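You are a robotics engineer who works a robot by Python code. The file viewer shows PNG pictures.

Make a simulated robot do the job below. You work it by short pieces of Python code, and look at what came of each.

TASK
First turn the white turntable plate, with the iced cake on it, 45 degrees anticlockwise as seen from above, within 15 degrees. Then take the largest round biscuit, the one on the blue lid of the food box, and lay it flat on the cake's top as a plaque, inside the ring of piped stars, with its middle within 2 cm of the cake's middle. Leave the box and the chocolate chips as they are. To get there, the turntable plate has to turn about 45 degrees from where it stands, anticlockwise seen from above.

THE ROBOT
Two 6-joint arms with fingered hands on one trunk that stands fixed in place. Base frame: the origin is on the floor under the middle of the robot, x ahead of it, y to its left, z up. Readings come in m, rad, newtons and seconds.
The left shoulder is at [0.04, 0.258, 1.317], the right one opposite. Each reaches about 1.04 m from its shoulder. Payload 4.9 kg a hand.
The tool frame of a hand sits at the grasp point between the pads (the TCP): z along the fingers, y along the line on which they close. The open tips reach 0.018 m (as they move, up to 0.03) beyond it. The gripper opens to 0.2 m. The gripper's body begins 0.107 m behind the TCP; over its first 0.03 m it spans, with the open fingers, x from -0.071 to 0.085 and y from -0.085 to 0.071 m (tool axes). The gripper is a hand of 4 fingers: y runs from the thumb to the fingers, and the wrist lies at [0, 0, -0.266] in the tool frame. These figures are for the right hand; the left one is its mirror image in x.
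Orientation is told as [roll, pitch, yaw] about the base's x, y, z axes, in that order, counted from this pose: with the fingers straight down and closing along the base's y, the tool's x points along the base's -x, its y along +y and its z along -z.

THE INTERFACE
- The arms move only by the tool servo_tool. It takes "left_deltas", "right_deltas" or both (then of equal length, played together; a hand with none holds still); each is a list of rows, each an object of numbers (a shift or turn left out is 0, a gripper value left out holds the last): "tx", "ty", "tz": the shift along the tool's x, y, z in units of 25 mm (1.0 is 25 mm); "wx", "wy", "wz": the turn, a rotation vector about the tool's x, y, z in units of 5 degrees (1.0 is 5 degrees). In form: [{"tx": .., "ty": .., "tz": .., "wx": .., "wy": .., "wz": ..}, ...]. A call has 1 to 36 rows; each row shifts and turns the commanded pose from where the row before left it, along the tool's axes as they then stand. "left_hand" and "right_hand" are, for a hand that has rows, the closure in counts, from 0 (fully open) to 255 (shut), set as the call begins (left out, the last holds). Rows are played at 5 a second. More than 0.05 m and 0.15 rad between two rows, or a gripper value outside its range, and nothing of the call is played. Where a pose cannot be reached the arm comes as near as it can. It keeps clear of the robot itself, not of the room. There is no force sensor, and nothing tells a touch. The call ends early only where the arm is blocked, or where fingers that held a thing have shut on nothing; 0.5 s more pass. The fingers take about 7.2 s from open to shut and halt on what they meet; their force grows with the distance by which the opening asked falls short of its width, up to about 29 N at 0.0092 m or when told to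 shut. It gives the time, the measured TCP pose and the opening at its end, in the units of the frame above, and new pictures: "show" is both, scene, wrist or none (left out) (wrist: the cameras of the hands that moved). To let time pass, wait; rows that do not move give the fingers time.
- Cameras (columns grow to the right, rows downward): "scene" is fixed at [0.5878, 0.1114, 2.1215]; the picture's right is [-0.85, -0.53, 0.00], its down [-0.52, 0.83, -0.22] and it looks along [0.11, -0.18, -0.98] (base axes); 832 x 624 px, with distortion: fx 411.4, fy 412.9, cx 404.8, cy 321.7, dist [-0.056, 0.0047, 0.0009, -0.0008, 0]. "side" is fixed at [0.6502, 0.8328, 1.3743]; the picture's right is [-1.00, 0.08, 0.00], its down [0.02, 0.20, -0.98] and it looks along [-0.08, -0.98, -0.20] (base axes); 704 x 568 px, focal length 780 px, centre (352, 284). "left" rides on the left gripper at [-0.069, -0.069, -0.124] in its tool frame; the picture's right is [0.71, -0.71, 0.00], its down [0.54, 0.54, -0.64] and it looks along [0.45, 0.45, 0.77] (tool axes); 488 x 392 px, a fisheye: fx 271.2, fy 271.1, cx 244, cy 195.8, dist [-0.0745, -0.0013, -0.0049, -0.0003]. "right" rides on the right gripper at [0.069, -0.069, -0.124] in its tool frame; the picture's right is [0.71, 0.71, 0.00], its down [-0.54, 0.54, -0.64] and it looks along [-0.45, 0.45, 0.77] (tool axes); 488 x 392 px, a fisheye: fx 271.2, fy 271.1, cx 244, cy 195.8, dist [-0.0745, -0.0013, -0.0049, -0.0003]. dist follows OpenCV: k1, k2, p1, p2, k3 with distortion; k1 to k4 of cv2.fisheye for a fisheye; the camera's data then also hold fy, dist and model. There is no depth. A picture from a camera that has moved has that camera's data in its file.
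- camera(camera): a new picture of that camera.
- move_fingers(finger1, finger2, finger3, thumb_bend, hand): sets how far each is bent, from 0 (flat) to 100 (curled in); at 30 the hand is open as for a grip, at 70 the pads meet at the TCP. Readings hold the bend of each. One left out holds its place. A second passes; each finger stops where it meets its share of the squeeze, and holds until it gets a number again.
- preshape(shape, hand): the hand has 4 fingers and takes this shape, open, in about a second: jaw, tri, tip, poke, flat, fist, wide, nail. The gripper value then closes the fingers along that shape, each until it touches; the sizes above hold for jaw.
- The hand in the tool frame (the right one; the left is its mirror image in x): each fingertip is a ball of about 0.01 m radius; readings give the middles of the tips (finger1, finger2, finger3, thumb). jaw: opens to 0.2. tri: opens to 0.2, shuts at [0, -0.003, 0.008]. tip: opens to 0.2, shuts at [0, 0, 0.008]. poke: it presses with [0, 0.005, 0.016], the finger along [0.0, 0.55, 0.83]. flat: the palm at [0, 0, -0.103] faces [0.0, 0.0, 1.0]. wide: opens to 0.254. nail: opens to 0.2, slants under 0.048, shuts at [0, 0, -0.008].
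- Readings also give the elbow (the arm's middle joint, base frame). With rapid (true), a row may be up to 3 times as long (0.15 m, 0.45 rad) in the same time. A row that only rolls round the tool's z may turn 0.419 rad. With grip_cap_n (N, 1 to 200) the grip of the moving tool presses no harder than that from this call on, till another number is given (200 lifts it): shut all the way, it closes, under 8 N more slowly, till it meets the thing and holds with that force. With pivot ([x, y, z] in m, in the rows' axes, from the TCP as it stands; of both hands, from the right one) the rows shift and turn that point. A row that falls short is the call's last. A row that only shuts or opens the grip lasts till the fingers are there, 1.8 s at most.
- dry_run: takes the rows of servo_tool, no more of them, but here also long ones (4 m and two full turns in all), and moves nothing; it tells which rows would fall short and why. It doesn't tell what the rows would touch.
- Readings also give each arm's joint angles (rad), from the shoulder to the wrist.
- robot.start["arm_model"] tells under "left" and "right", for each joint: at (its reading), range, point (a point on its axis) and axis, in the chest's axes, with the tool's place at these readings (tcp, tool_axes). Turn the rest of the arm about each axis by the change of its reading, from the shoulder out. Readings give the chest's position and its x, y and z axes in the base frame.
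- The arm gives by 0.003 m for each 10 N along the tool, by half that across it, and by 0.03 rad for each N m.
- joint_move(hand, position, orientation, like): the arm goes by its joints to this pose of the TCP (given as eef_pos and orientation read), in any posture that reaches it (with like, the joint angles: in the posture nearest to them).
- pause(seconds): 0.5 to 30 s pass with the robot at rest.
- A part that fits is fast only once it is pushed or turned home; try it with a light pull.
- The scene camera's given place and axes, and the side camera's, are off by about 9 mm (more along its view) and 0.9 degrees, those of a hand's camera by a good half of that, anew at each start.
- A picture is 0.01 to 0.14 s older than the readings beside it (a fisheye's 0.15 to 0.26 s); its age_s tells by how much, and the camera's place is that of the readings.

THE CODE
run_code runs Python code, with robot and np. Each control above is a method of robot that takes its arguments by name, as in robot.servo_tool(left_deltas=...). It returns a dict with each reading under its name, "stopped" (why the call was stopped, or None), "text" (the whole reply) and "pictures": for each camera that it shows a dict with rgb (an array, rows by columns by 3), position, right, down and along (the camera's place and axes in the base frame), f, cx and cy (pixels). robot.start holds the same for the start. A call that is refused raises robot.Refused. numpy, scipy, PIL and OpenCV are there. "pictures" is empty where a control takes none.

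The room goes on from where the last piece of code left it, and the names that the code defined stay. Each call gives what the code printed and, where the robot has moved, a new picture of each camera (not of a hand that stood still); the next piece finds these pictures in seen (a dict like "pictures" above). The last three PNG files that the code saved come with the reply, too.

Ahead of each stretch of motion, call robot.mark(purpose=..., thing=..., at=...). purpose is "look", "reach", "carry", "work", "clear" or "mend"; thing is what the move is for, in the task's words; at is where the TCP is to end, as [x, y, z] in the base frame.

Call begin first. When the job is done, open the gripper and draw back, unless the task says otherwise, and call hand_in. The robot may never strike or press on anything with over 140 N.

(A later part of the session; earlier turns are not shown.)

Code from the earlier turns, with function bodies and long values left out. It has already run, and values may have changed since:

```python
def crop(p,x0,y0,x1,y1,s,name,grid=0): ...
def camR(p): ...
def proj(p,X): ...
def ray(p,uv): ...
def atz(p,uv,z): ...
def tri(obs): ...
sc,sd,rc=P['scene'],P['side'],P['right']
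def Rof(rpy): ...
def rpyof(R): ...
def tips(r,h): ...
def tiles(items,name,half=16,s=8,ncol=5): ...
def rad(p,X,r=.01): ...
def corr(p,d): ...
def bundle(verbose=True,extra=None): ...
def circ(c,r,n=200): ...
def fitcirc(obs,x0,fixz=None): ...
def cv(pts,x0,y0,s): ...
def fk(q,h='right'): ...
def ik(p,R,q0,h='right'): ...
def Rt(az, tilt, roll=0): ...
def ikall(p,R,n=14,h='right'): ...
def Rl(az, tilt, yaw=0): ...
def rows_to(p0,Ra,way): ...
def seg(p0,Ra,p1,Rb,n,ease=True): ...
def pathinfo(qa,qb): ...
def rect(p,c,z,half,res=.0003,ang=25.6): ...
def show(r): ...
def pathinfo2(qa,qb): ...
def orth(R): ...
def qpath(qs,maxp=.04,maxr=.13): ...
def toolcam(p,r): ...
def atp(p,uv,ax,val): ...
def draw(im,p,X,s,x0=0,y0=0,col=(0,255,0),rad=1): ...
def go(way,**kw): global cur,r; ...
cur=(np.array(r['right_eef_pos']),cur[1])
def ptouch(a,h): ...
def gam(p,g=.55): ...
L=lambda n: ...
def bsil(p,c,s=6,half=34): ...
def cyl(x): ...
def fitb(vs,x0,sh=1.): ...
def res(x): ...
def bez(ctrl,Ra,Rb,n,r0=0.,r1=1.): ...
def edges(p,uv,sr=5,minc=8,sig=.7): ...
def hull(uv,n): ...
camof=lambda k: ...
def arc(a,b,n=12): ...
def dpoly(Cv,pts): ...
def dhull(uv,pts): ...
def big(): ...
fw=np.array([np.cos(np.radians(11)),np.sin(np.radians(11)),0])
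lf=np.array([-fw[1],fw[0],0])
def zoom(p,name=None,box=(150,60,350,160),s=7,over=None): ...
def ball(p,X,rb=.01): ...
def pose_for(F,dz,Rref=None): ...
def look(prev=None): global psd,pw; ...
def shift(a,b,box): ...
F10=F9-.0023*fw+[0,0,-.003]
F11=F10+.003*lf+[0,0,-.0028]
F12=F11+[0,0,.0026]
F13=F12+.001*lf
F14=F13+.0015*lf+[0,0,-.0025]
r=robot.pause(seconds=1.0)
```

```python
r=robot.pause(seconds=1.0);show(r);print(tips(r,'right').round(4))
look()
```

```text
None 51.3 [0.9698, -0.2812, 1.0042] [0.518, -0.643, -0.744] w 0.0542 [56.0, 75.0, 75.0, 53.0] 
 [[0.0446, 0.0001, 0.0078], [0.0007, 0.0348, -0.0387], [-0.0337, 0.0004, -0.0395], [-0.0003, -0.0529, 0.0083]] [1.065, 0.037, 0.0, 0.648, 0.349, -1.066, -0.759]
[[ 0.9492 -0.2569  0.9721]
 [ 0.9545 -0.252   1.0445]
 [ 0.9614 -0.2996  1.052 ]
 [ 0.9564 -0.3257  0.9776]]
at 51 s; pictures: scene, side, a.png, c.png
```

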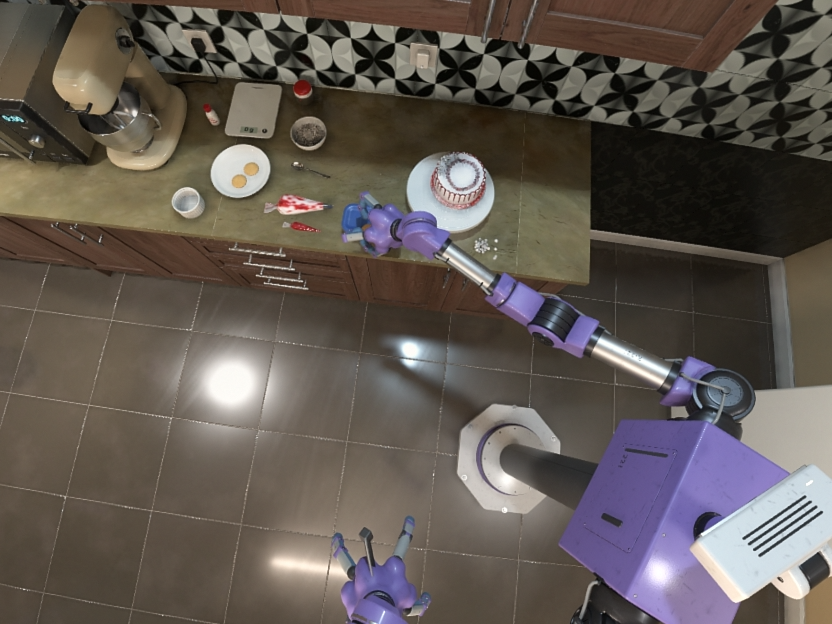

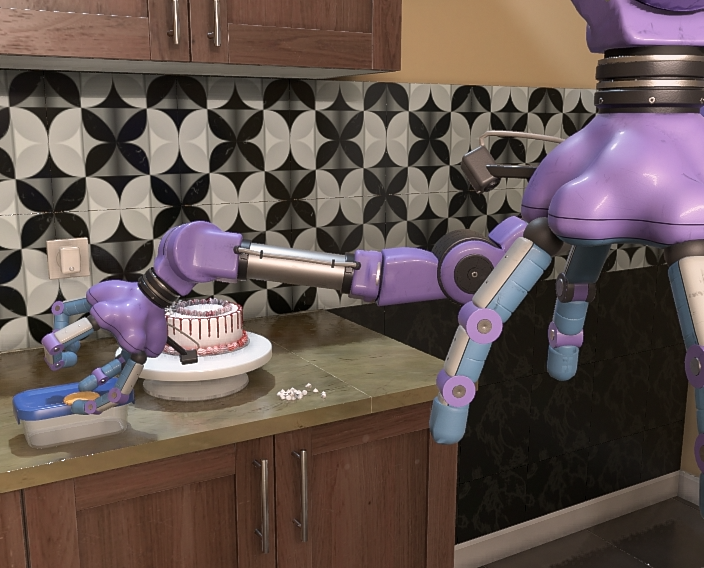

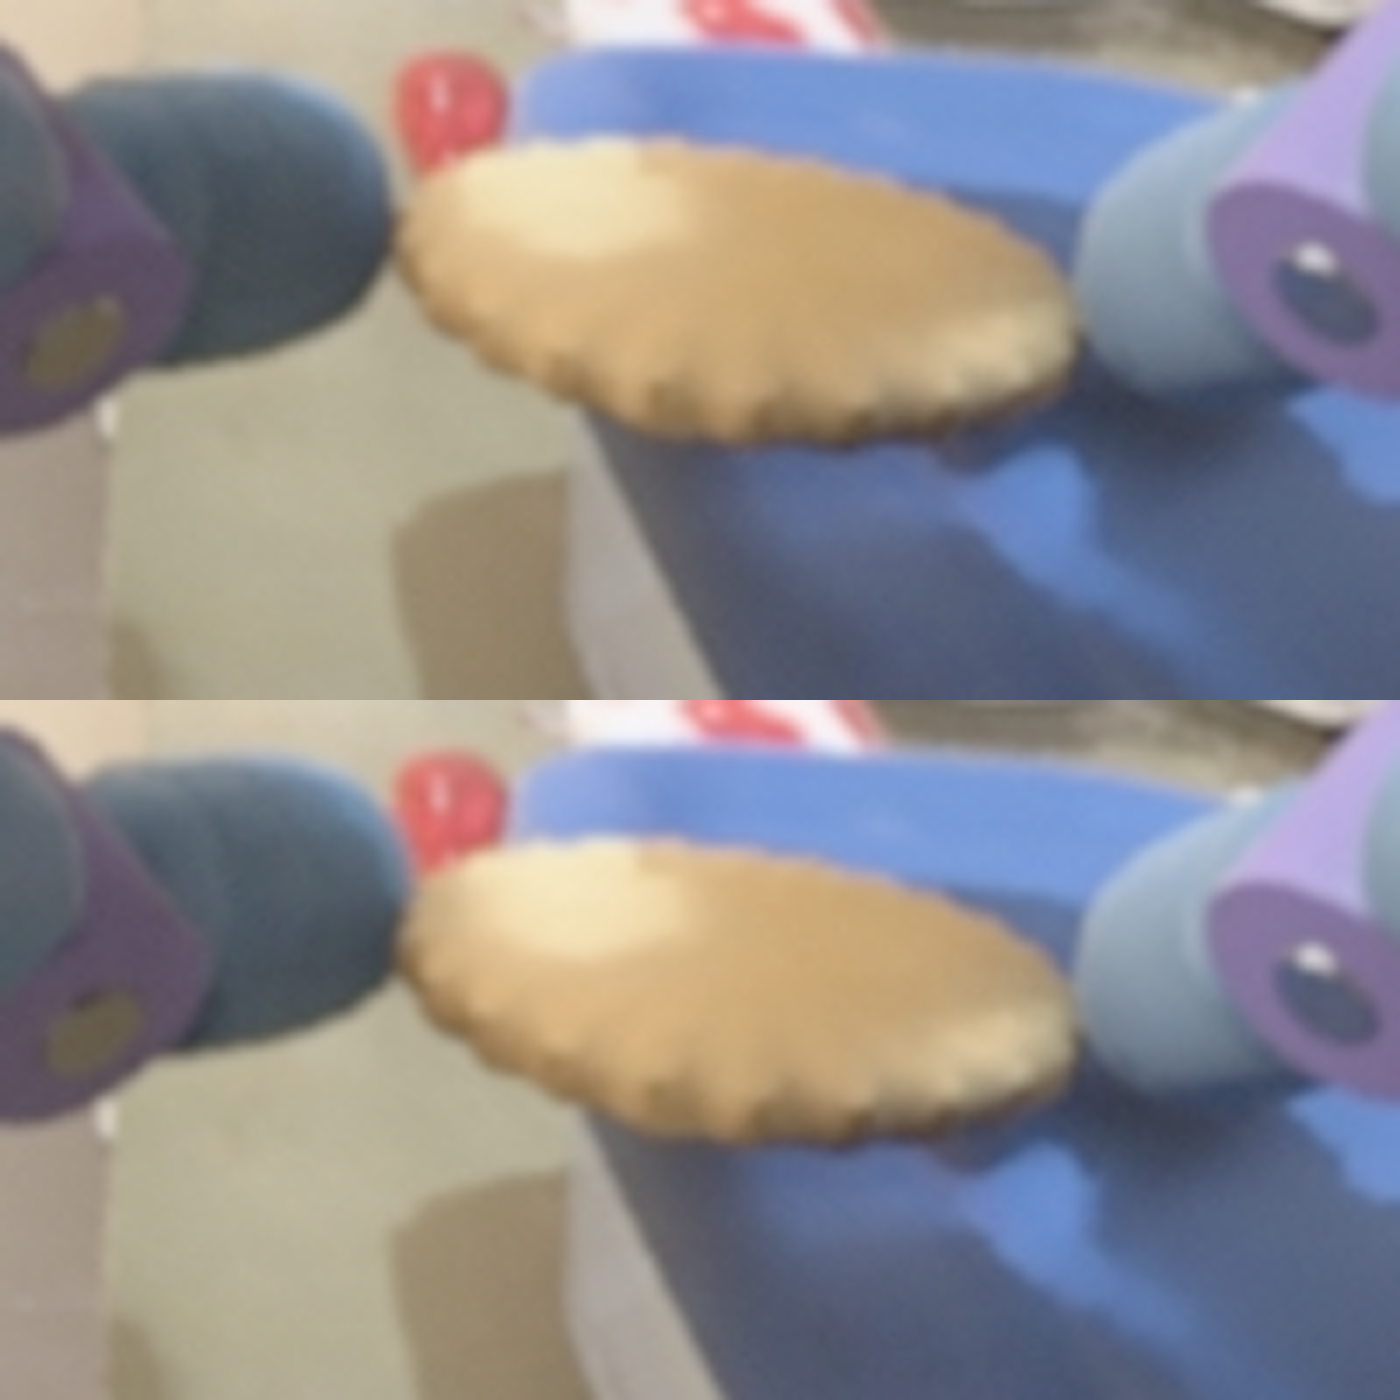

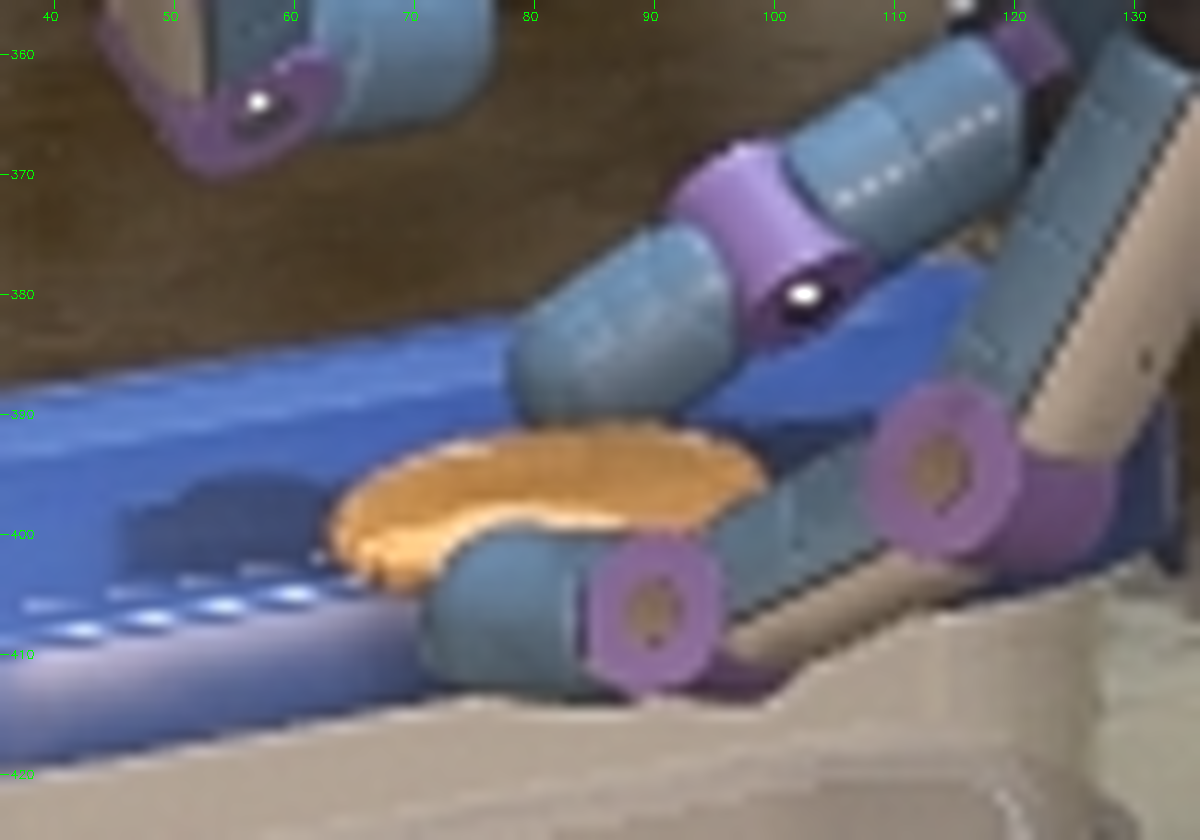

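```python
def cmp(a,b):
    print('biscuit',shift(a,b,(225,100,270,145)),'thumb dip',shift(a,b,(150,108,172,132)),'finger dip',shift(a,b,(322,100,350,135)),'f tip',shift(a,b,(292,132,315,155)))
pa=pw
r=robot.pause(seconds=1.2);show(r);print(tips(r,'right').round(4))
look();cmp(pa,pw)
```

```text
None 52.5 [0.9698, -0.2812, 1.0042] [0.518, -0.643, -0.744] w 0.0542 [56.0, 75.0, 75.0, 53.0] 
 [[0.0446, 0.0001, 0.0078], [0.0007, 0.0348, -0.0387], [-0.0337, 0.0004, -0.0395], [-0.0003, -0.0529, 0.0083]] [1.065, 0.037, 0.0, 0.648, 0.349, -1.066, -0.759]
[[ 0.9492 -0.2569  0.9721]
 [ 0.9545 -0.252   1.0445]
 [ 0.9614 -0.2996  1.052 ]
 [ 0.9564 -0.3257  0.9776]]
biscuit (0.999, array([-0.08, -0.02], dtype=float32)) thumb dip (1.0, array([0.02, 0.02], dtype=float32)) finger dip (1.0, array([-0.  , -0.01], dtype=float32)) f tip (1.0, array([-0.01,  0.  ], dtype=float32))
at 53 s; pictures: scene, side, a.png, c.png
```

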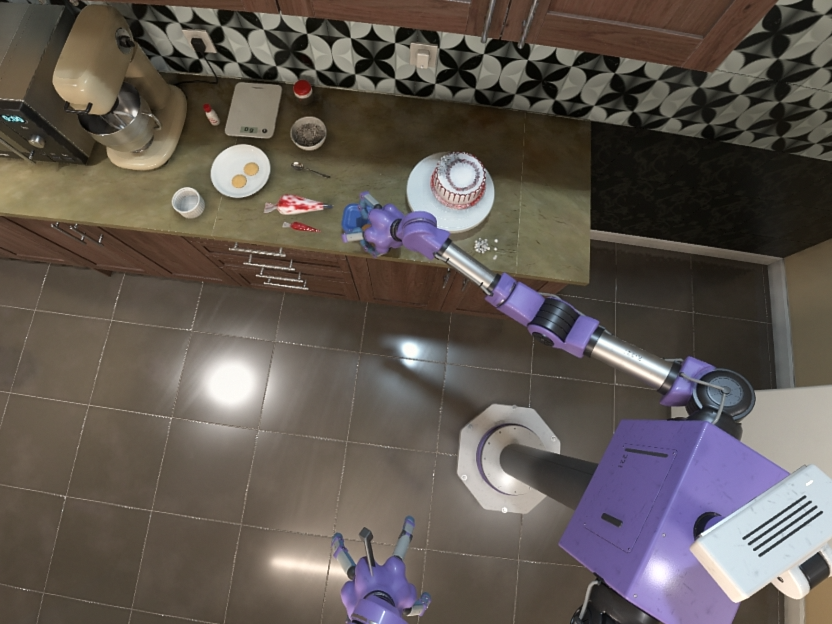

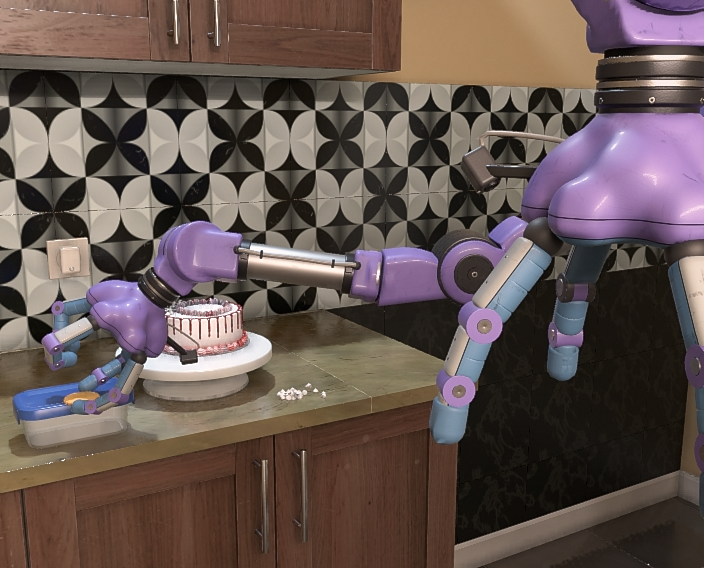

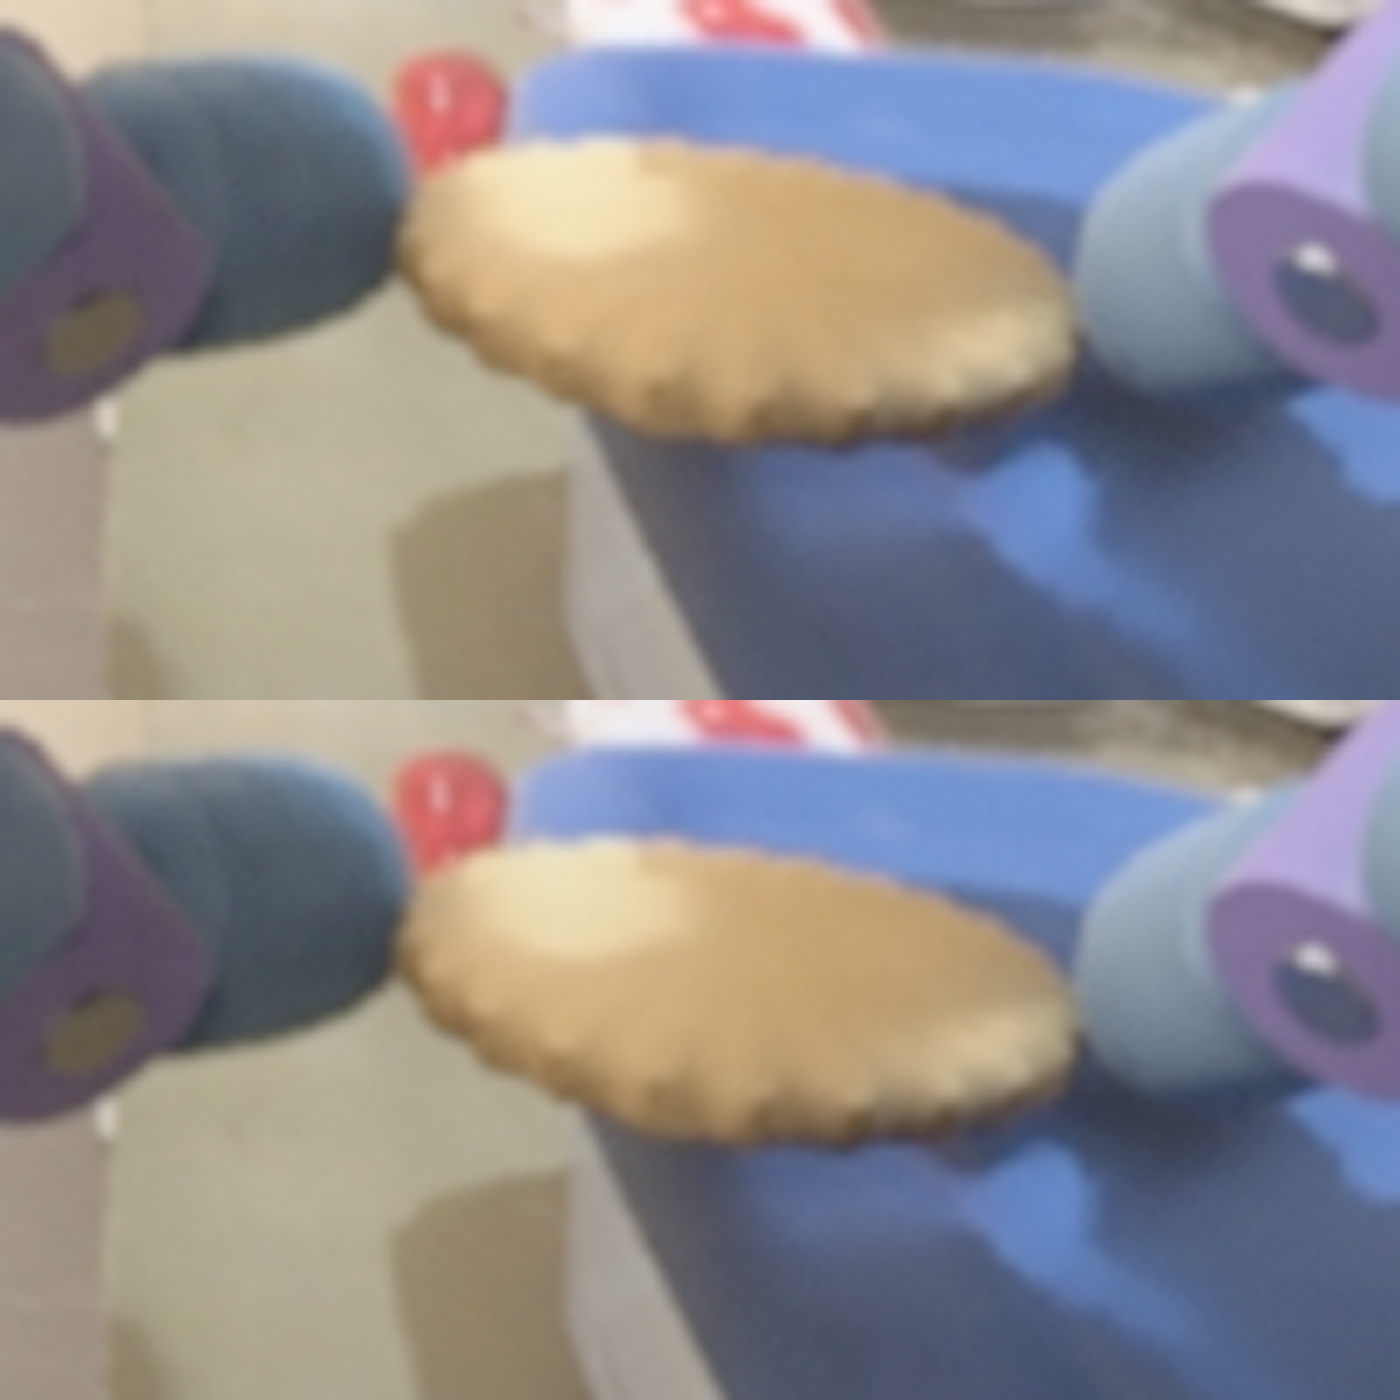

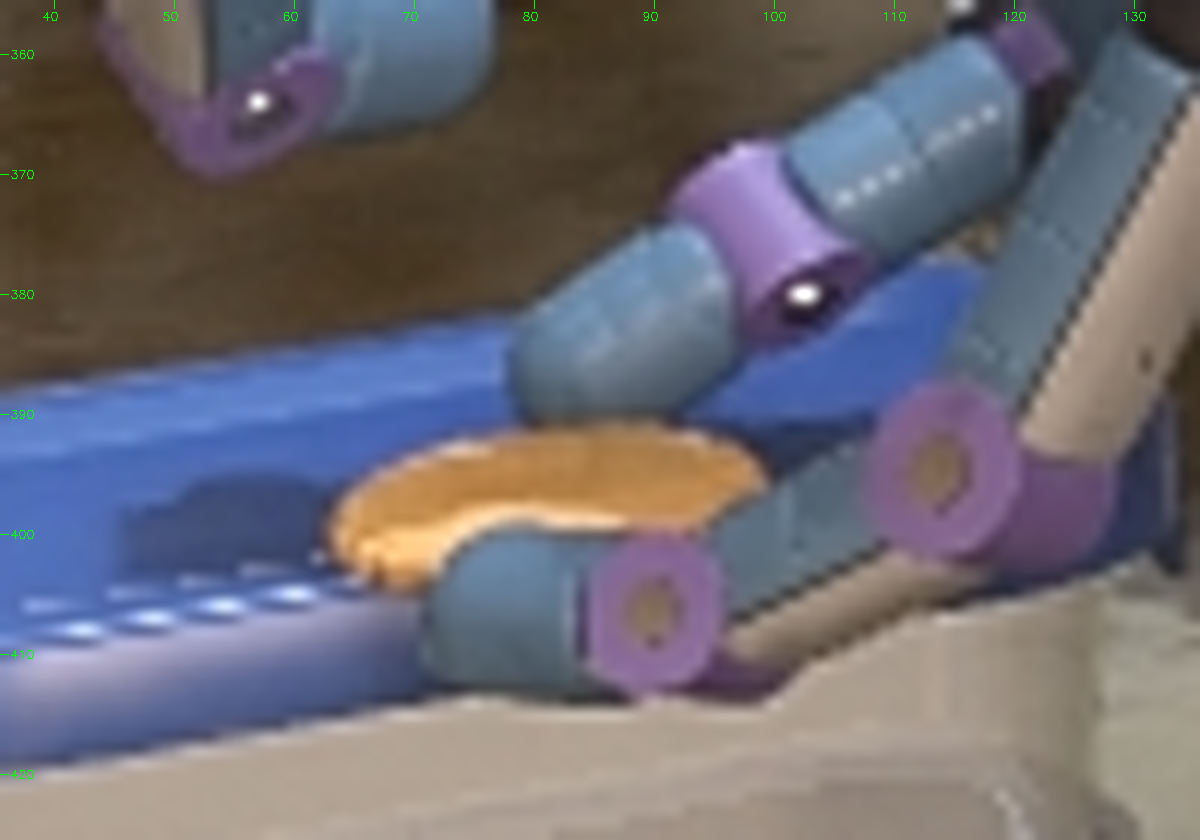

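```python
pa=pw;Pgrip=pw;rgrip=r;curgrip=cur
CK=np.array([.802,-.58,1.036])
robot.mark(purpose='carry',thing='largest round biscuit',at=[.82,-.575,1.08])
go(seg(*cur,cur[0]+[0,0,.006],cur[1],3));show(r)
look();cmp(pa,pw)
```

```text
None 53.5 [0.9719, -0.2799, 1.01] [0.518, -0.643, -0.744] w 0.0542 [56.0, 75.0, 75.0, 53.0] 
 [[0.0446, 0.0001, 0.0078], [0.0007, 0.0348, -0.0387], [-0.0337, 0.0004, -0.0395], [-0.0003, -0.0529, 0.0083]] [1.07, 0.037, 0.0, 0.654, 0.353, -1.08, -0.754]
biscuit (0.879, array([ 1.72, -9.46], dtype=float32)) thumb dip (0.992, array([0.08, 0.01], dtype=float32)) finger dip (0.998, array([-0.04,  0.  ], dtype=float32)) f tip (0.997, array([0.06, 0.08], dtype=float32))
at 54 s; pictures: scene, right, side, a.png, c.png
```

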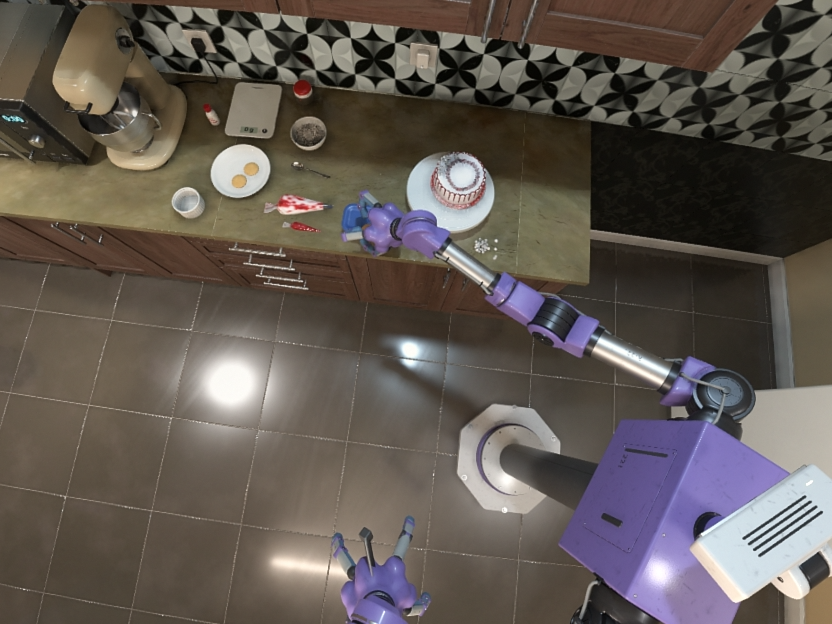

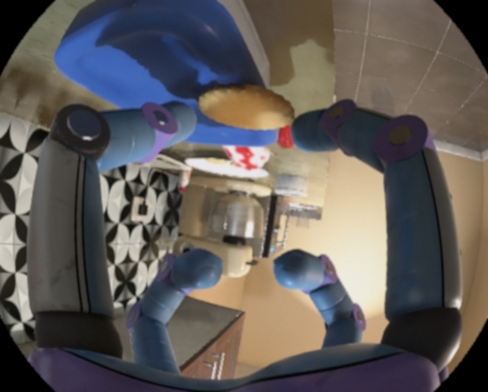

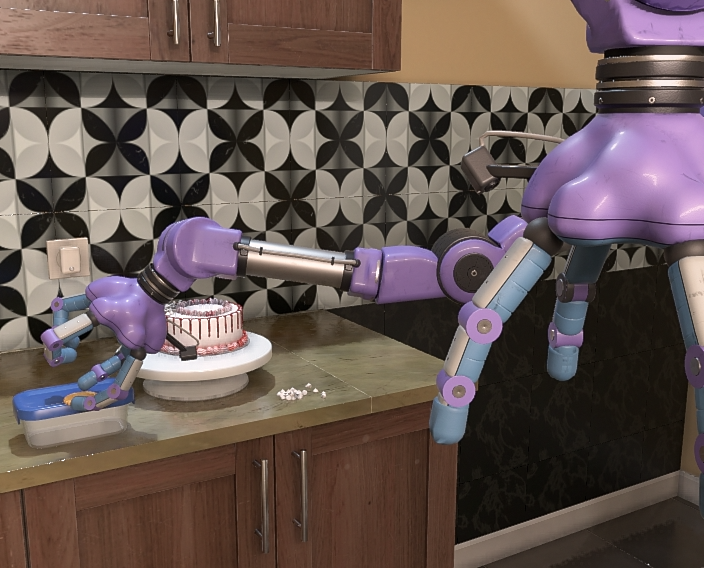

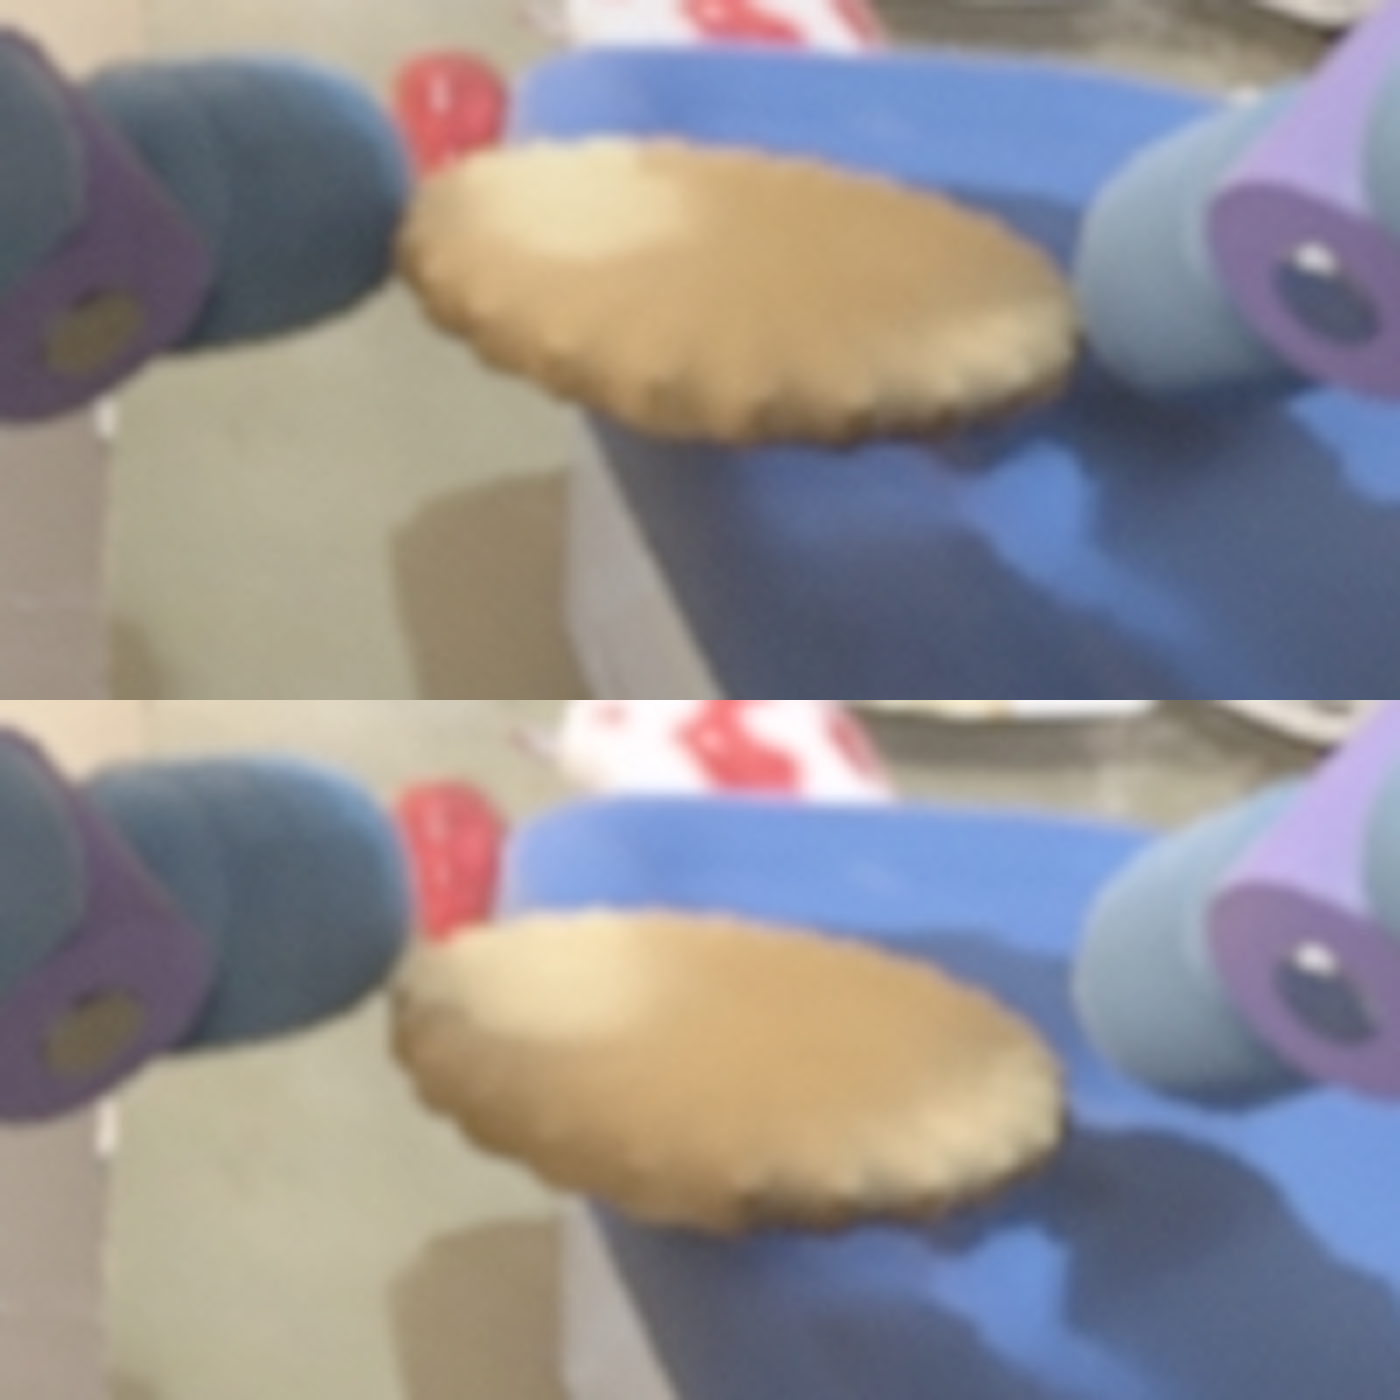

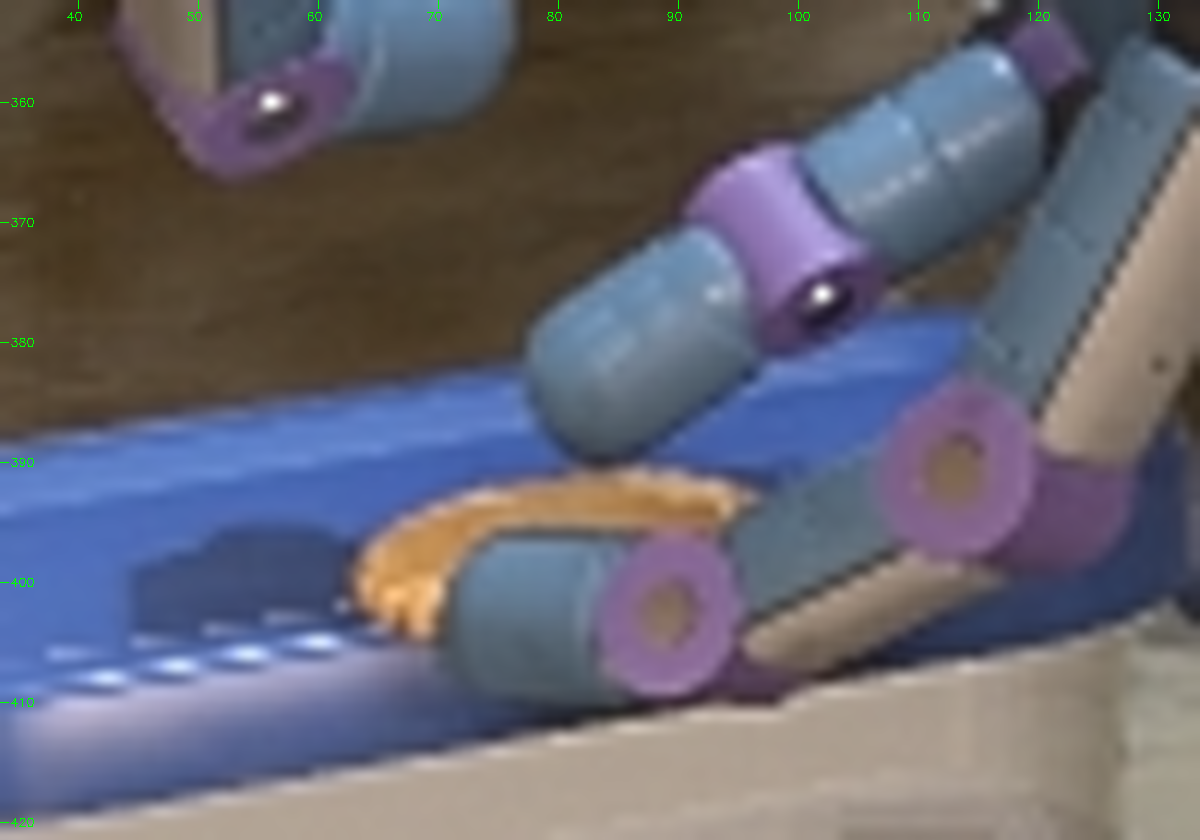

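```python
F15=F14+.0005*lf-.0017*fw+[0,0,-.002]
robot.mark(purpose='mend',thing='largest round biscuit',at=pose_for(F15,.0143)[0].tolist())
go(seg(*cur,*pose_for(F15,.0143),4),grip_cap_n=3);show(r);print(np.array(r['right_eef_pos'])-cur[0])
look();pa=pw
r=robot.move_fingers(finger1=60,hand='right');show(r)
look();cmp(pa,pw)
```

```text
None 54.7 [0.9705, -0.2804, 1.0022] [0.501, -0.669, -0.728] w 0.0542 [56.0, 75.0, 75.0, 53.0] 
 [[0.0446, 0.0001, 0.0078], [0.0007, 0.0348, -0.0387], [-0.0337, 0.0004, -0.0395], [-0.0003, -0.0529, 0.0083]] [1.044, 0.03, 0.0, 0.679, 0.321, -1.066, -0.763]
[ 0.00200061 -0.00139082 -0.00043462]
None 56.0 [0.9704, -0.2805, 1.0024] [0.501, -0.669, -0.728] w 0.0533 [57.0, 75.0, 75.0, 53.0] 
 [[0.043, -0.0006, 0.0083], [0.0007, 0.0348, -0.0387], [-0.0337, 0.0004, -0.0395], [-0.0003, -0.0529, 0.0083]] [1.044, 0.03, 0.0, 0.679, 0.321, -1.066, -0.763]
biscuit (0.97, array([-0.35,  1.73], dtype=float32)) thumb dip (0.96, array([-0.23, -0.27], dtype=float32)) finger dip (0.978, array([-1.69,  1.38], dtype=float32)) f tip (0.994, array([-0.1 ,  1.14], dtype=float32))
at 56 s; pictures: scene, right, side, a.png, c.png
```

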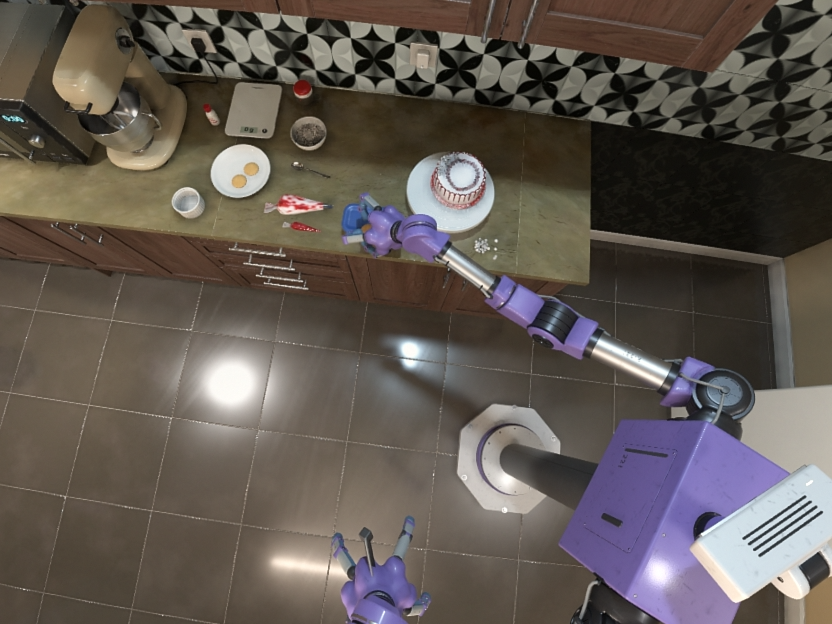

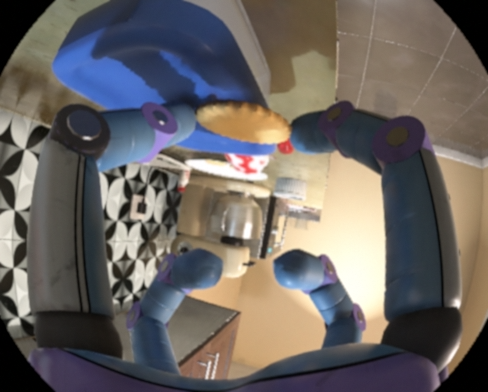

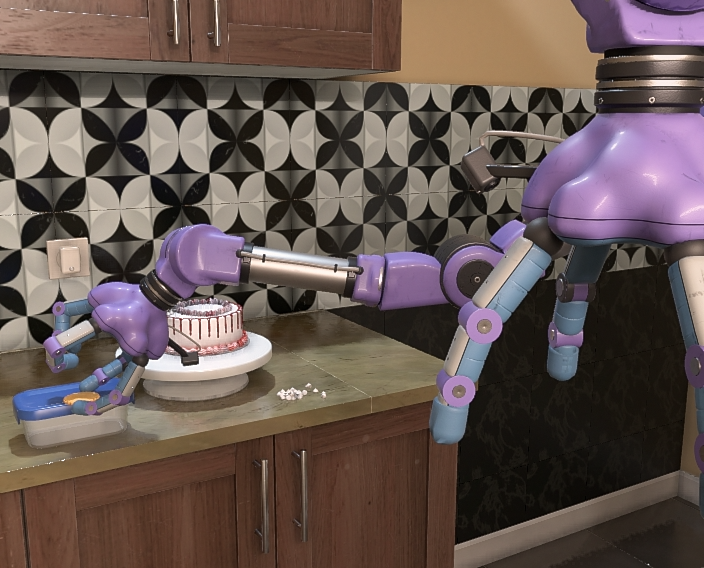

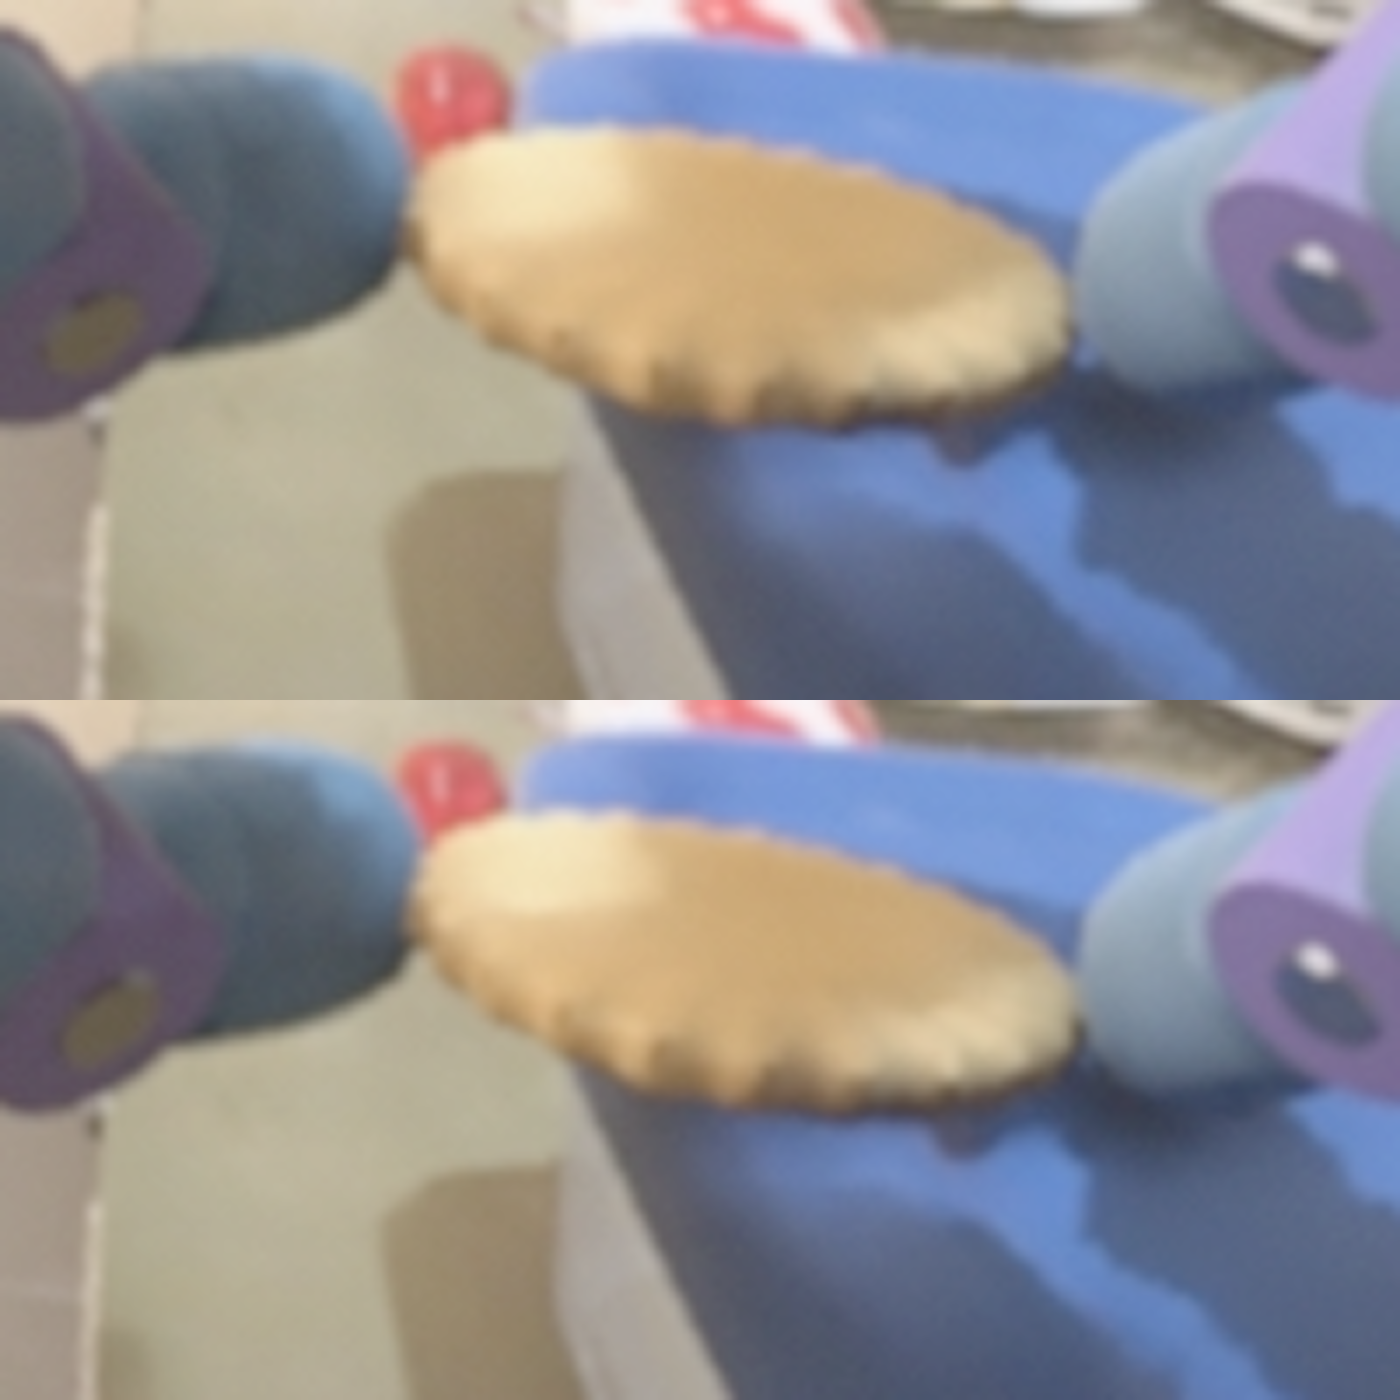

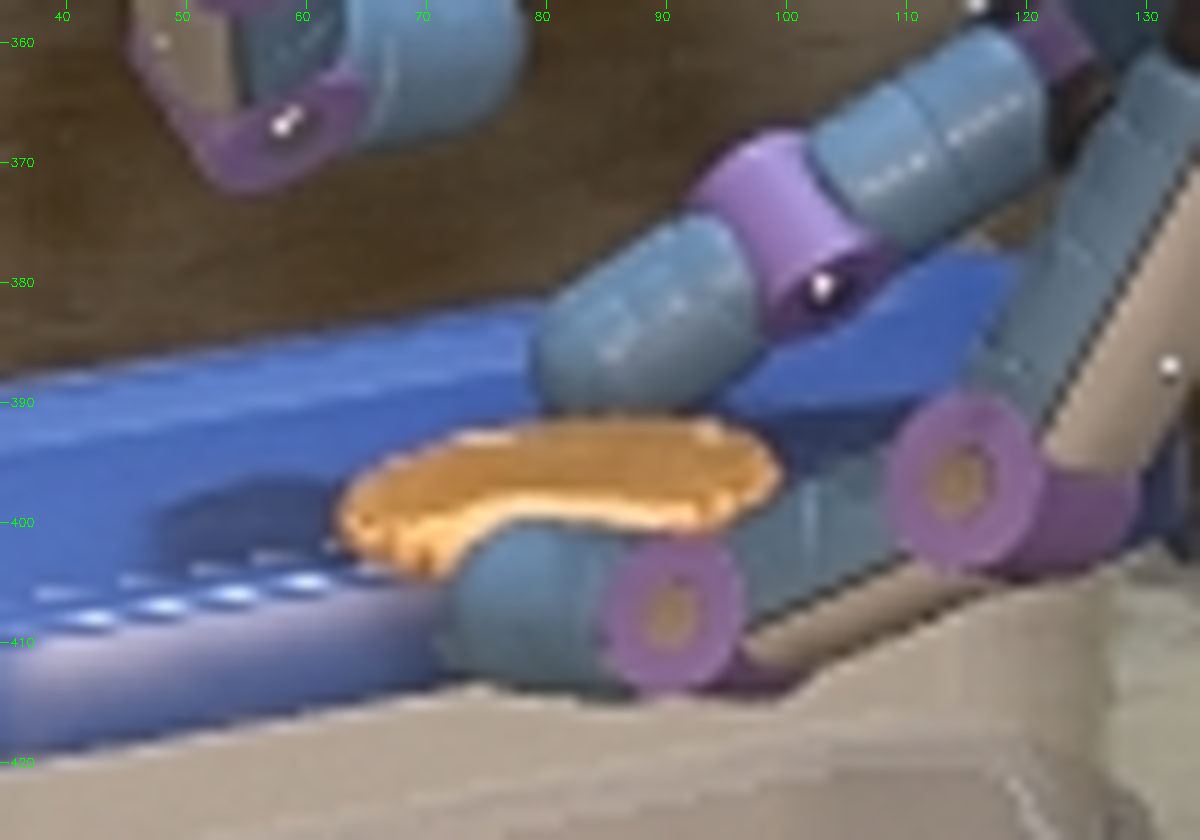

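```python
pa=pw
r=robot.pause(seconds=.8);show(r)
look();cmp(pa,pw)
```

```text
None 56.8 [0.9704, -0.2804, 1.0023] [0.501, -0.669, -0.728] w 0.0528 [57.0, 75.0, 75.0, 53.0] 
 [[0.0417, 0.0006, 0.0085], [0.0007, 0.0348, -0.0387], [-0.0337, 0.0004, -0.0395], [-0.0003, -0.0529, 0.0083]] [1.044, 0.03, 0.0, 0.679, 0.321, -1.066, -0.763]
biscuit (0.99, array([-0.22,  0.71], dtype=float32)) thumb dip (0.973, array([-0.18, -0.19], dtype=float32)) finger dip (0.991, array([-1.82,  1.76], dtype=float32)) f tip (0.987, array([1.25, 1.12], dtype=float32))
at 57 s; pictures: scene, side, a.png, c.png
```

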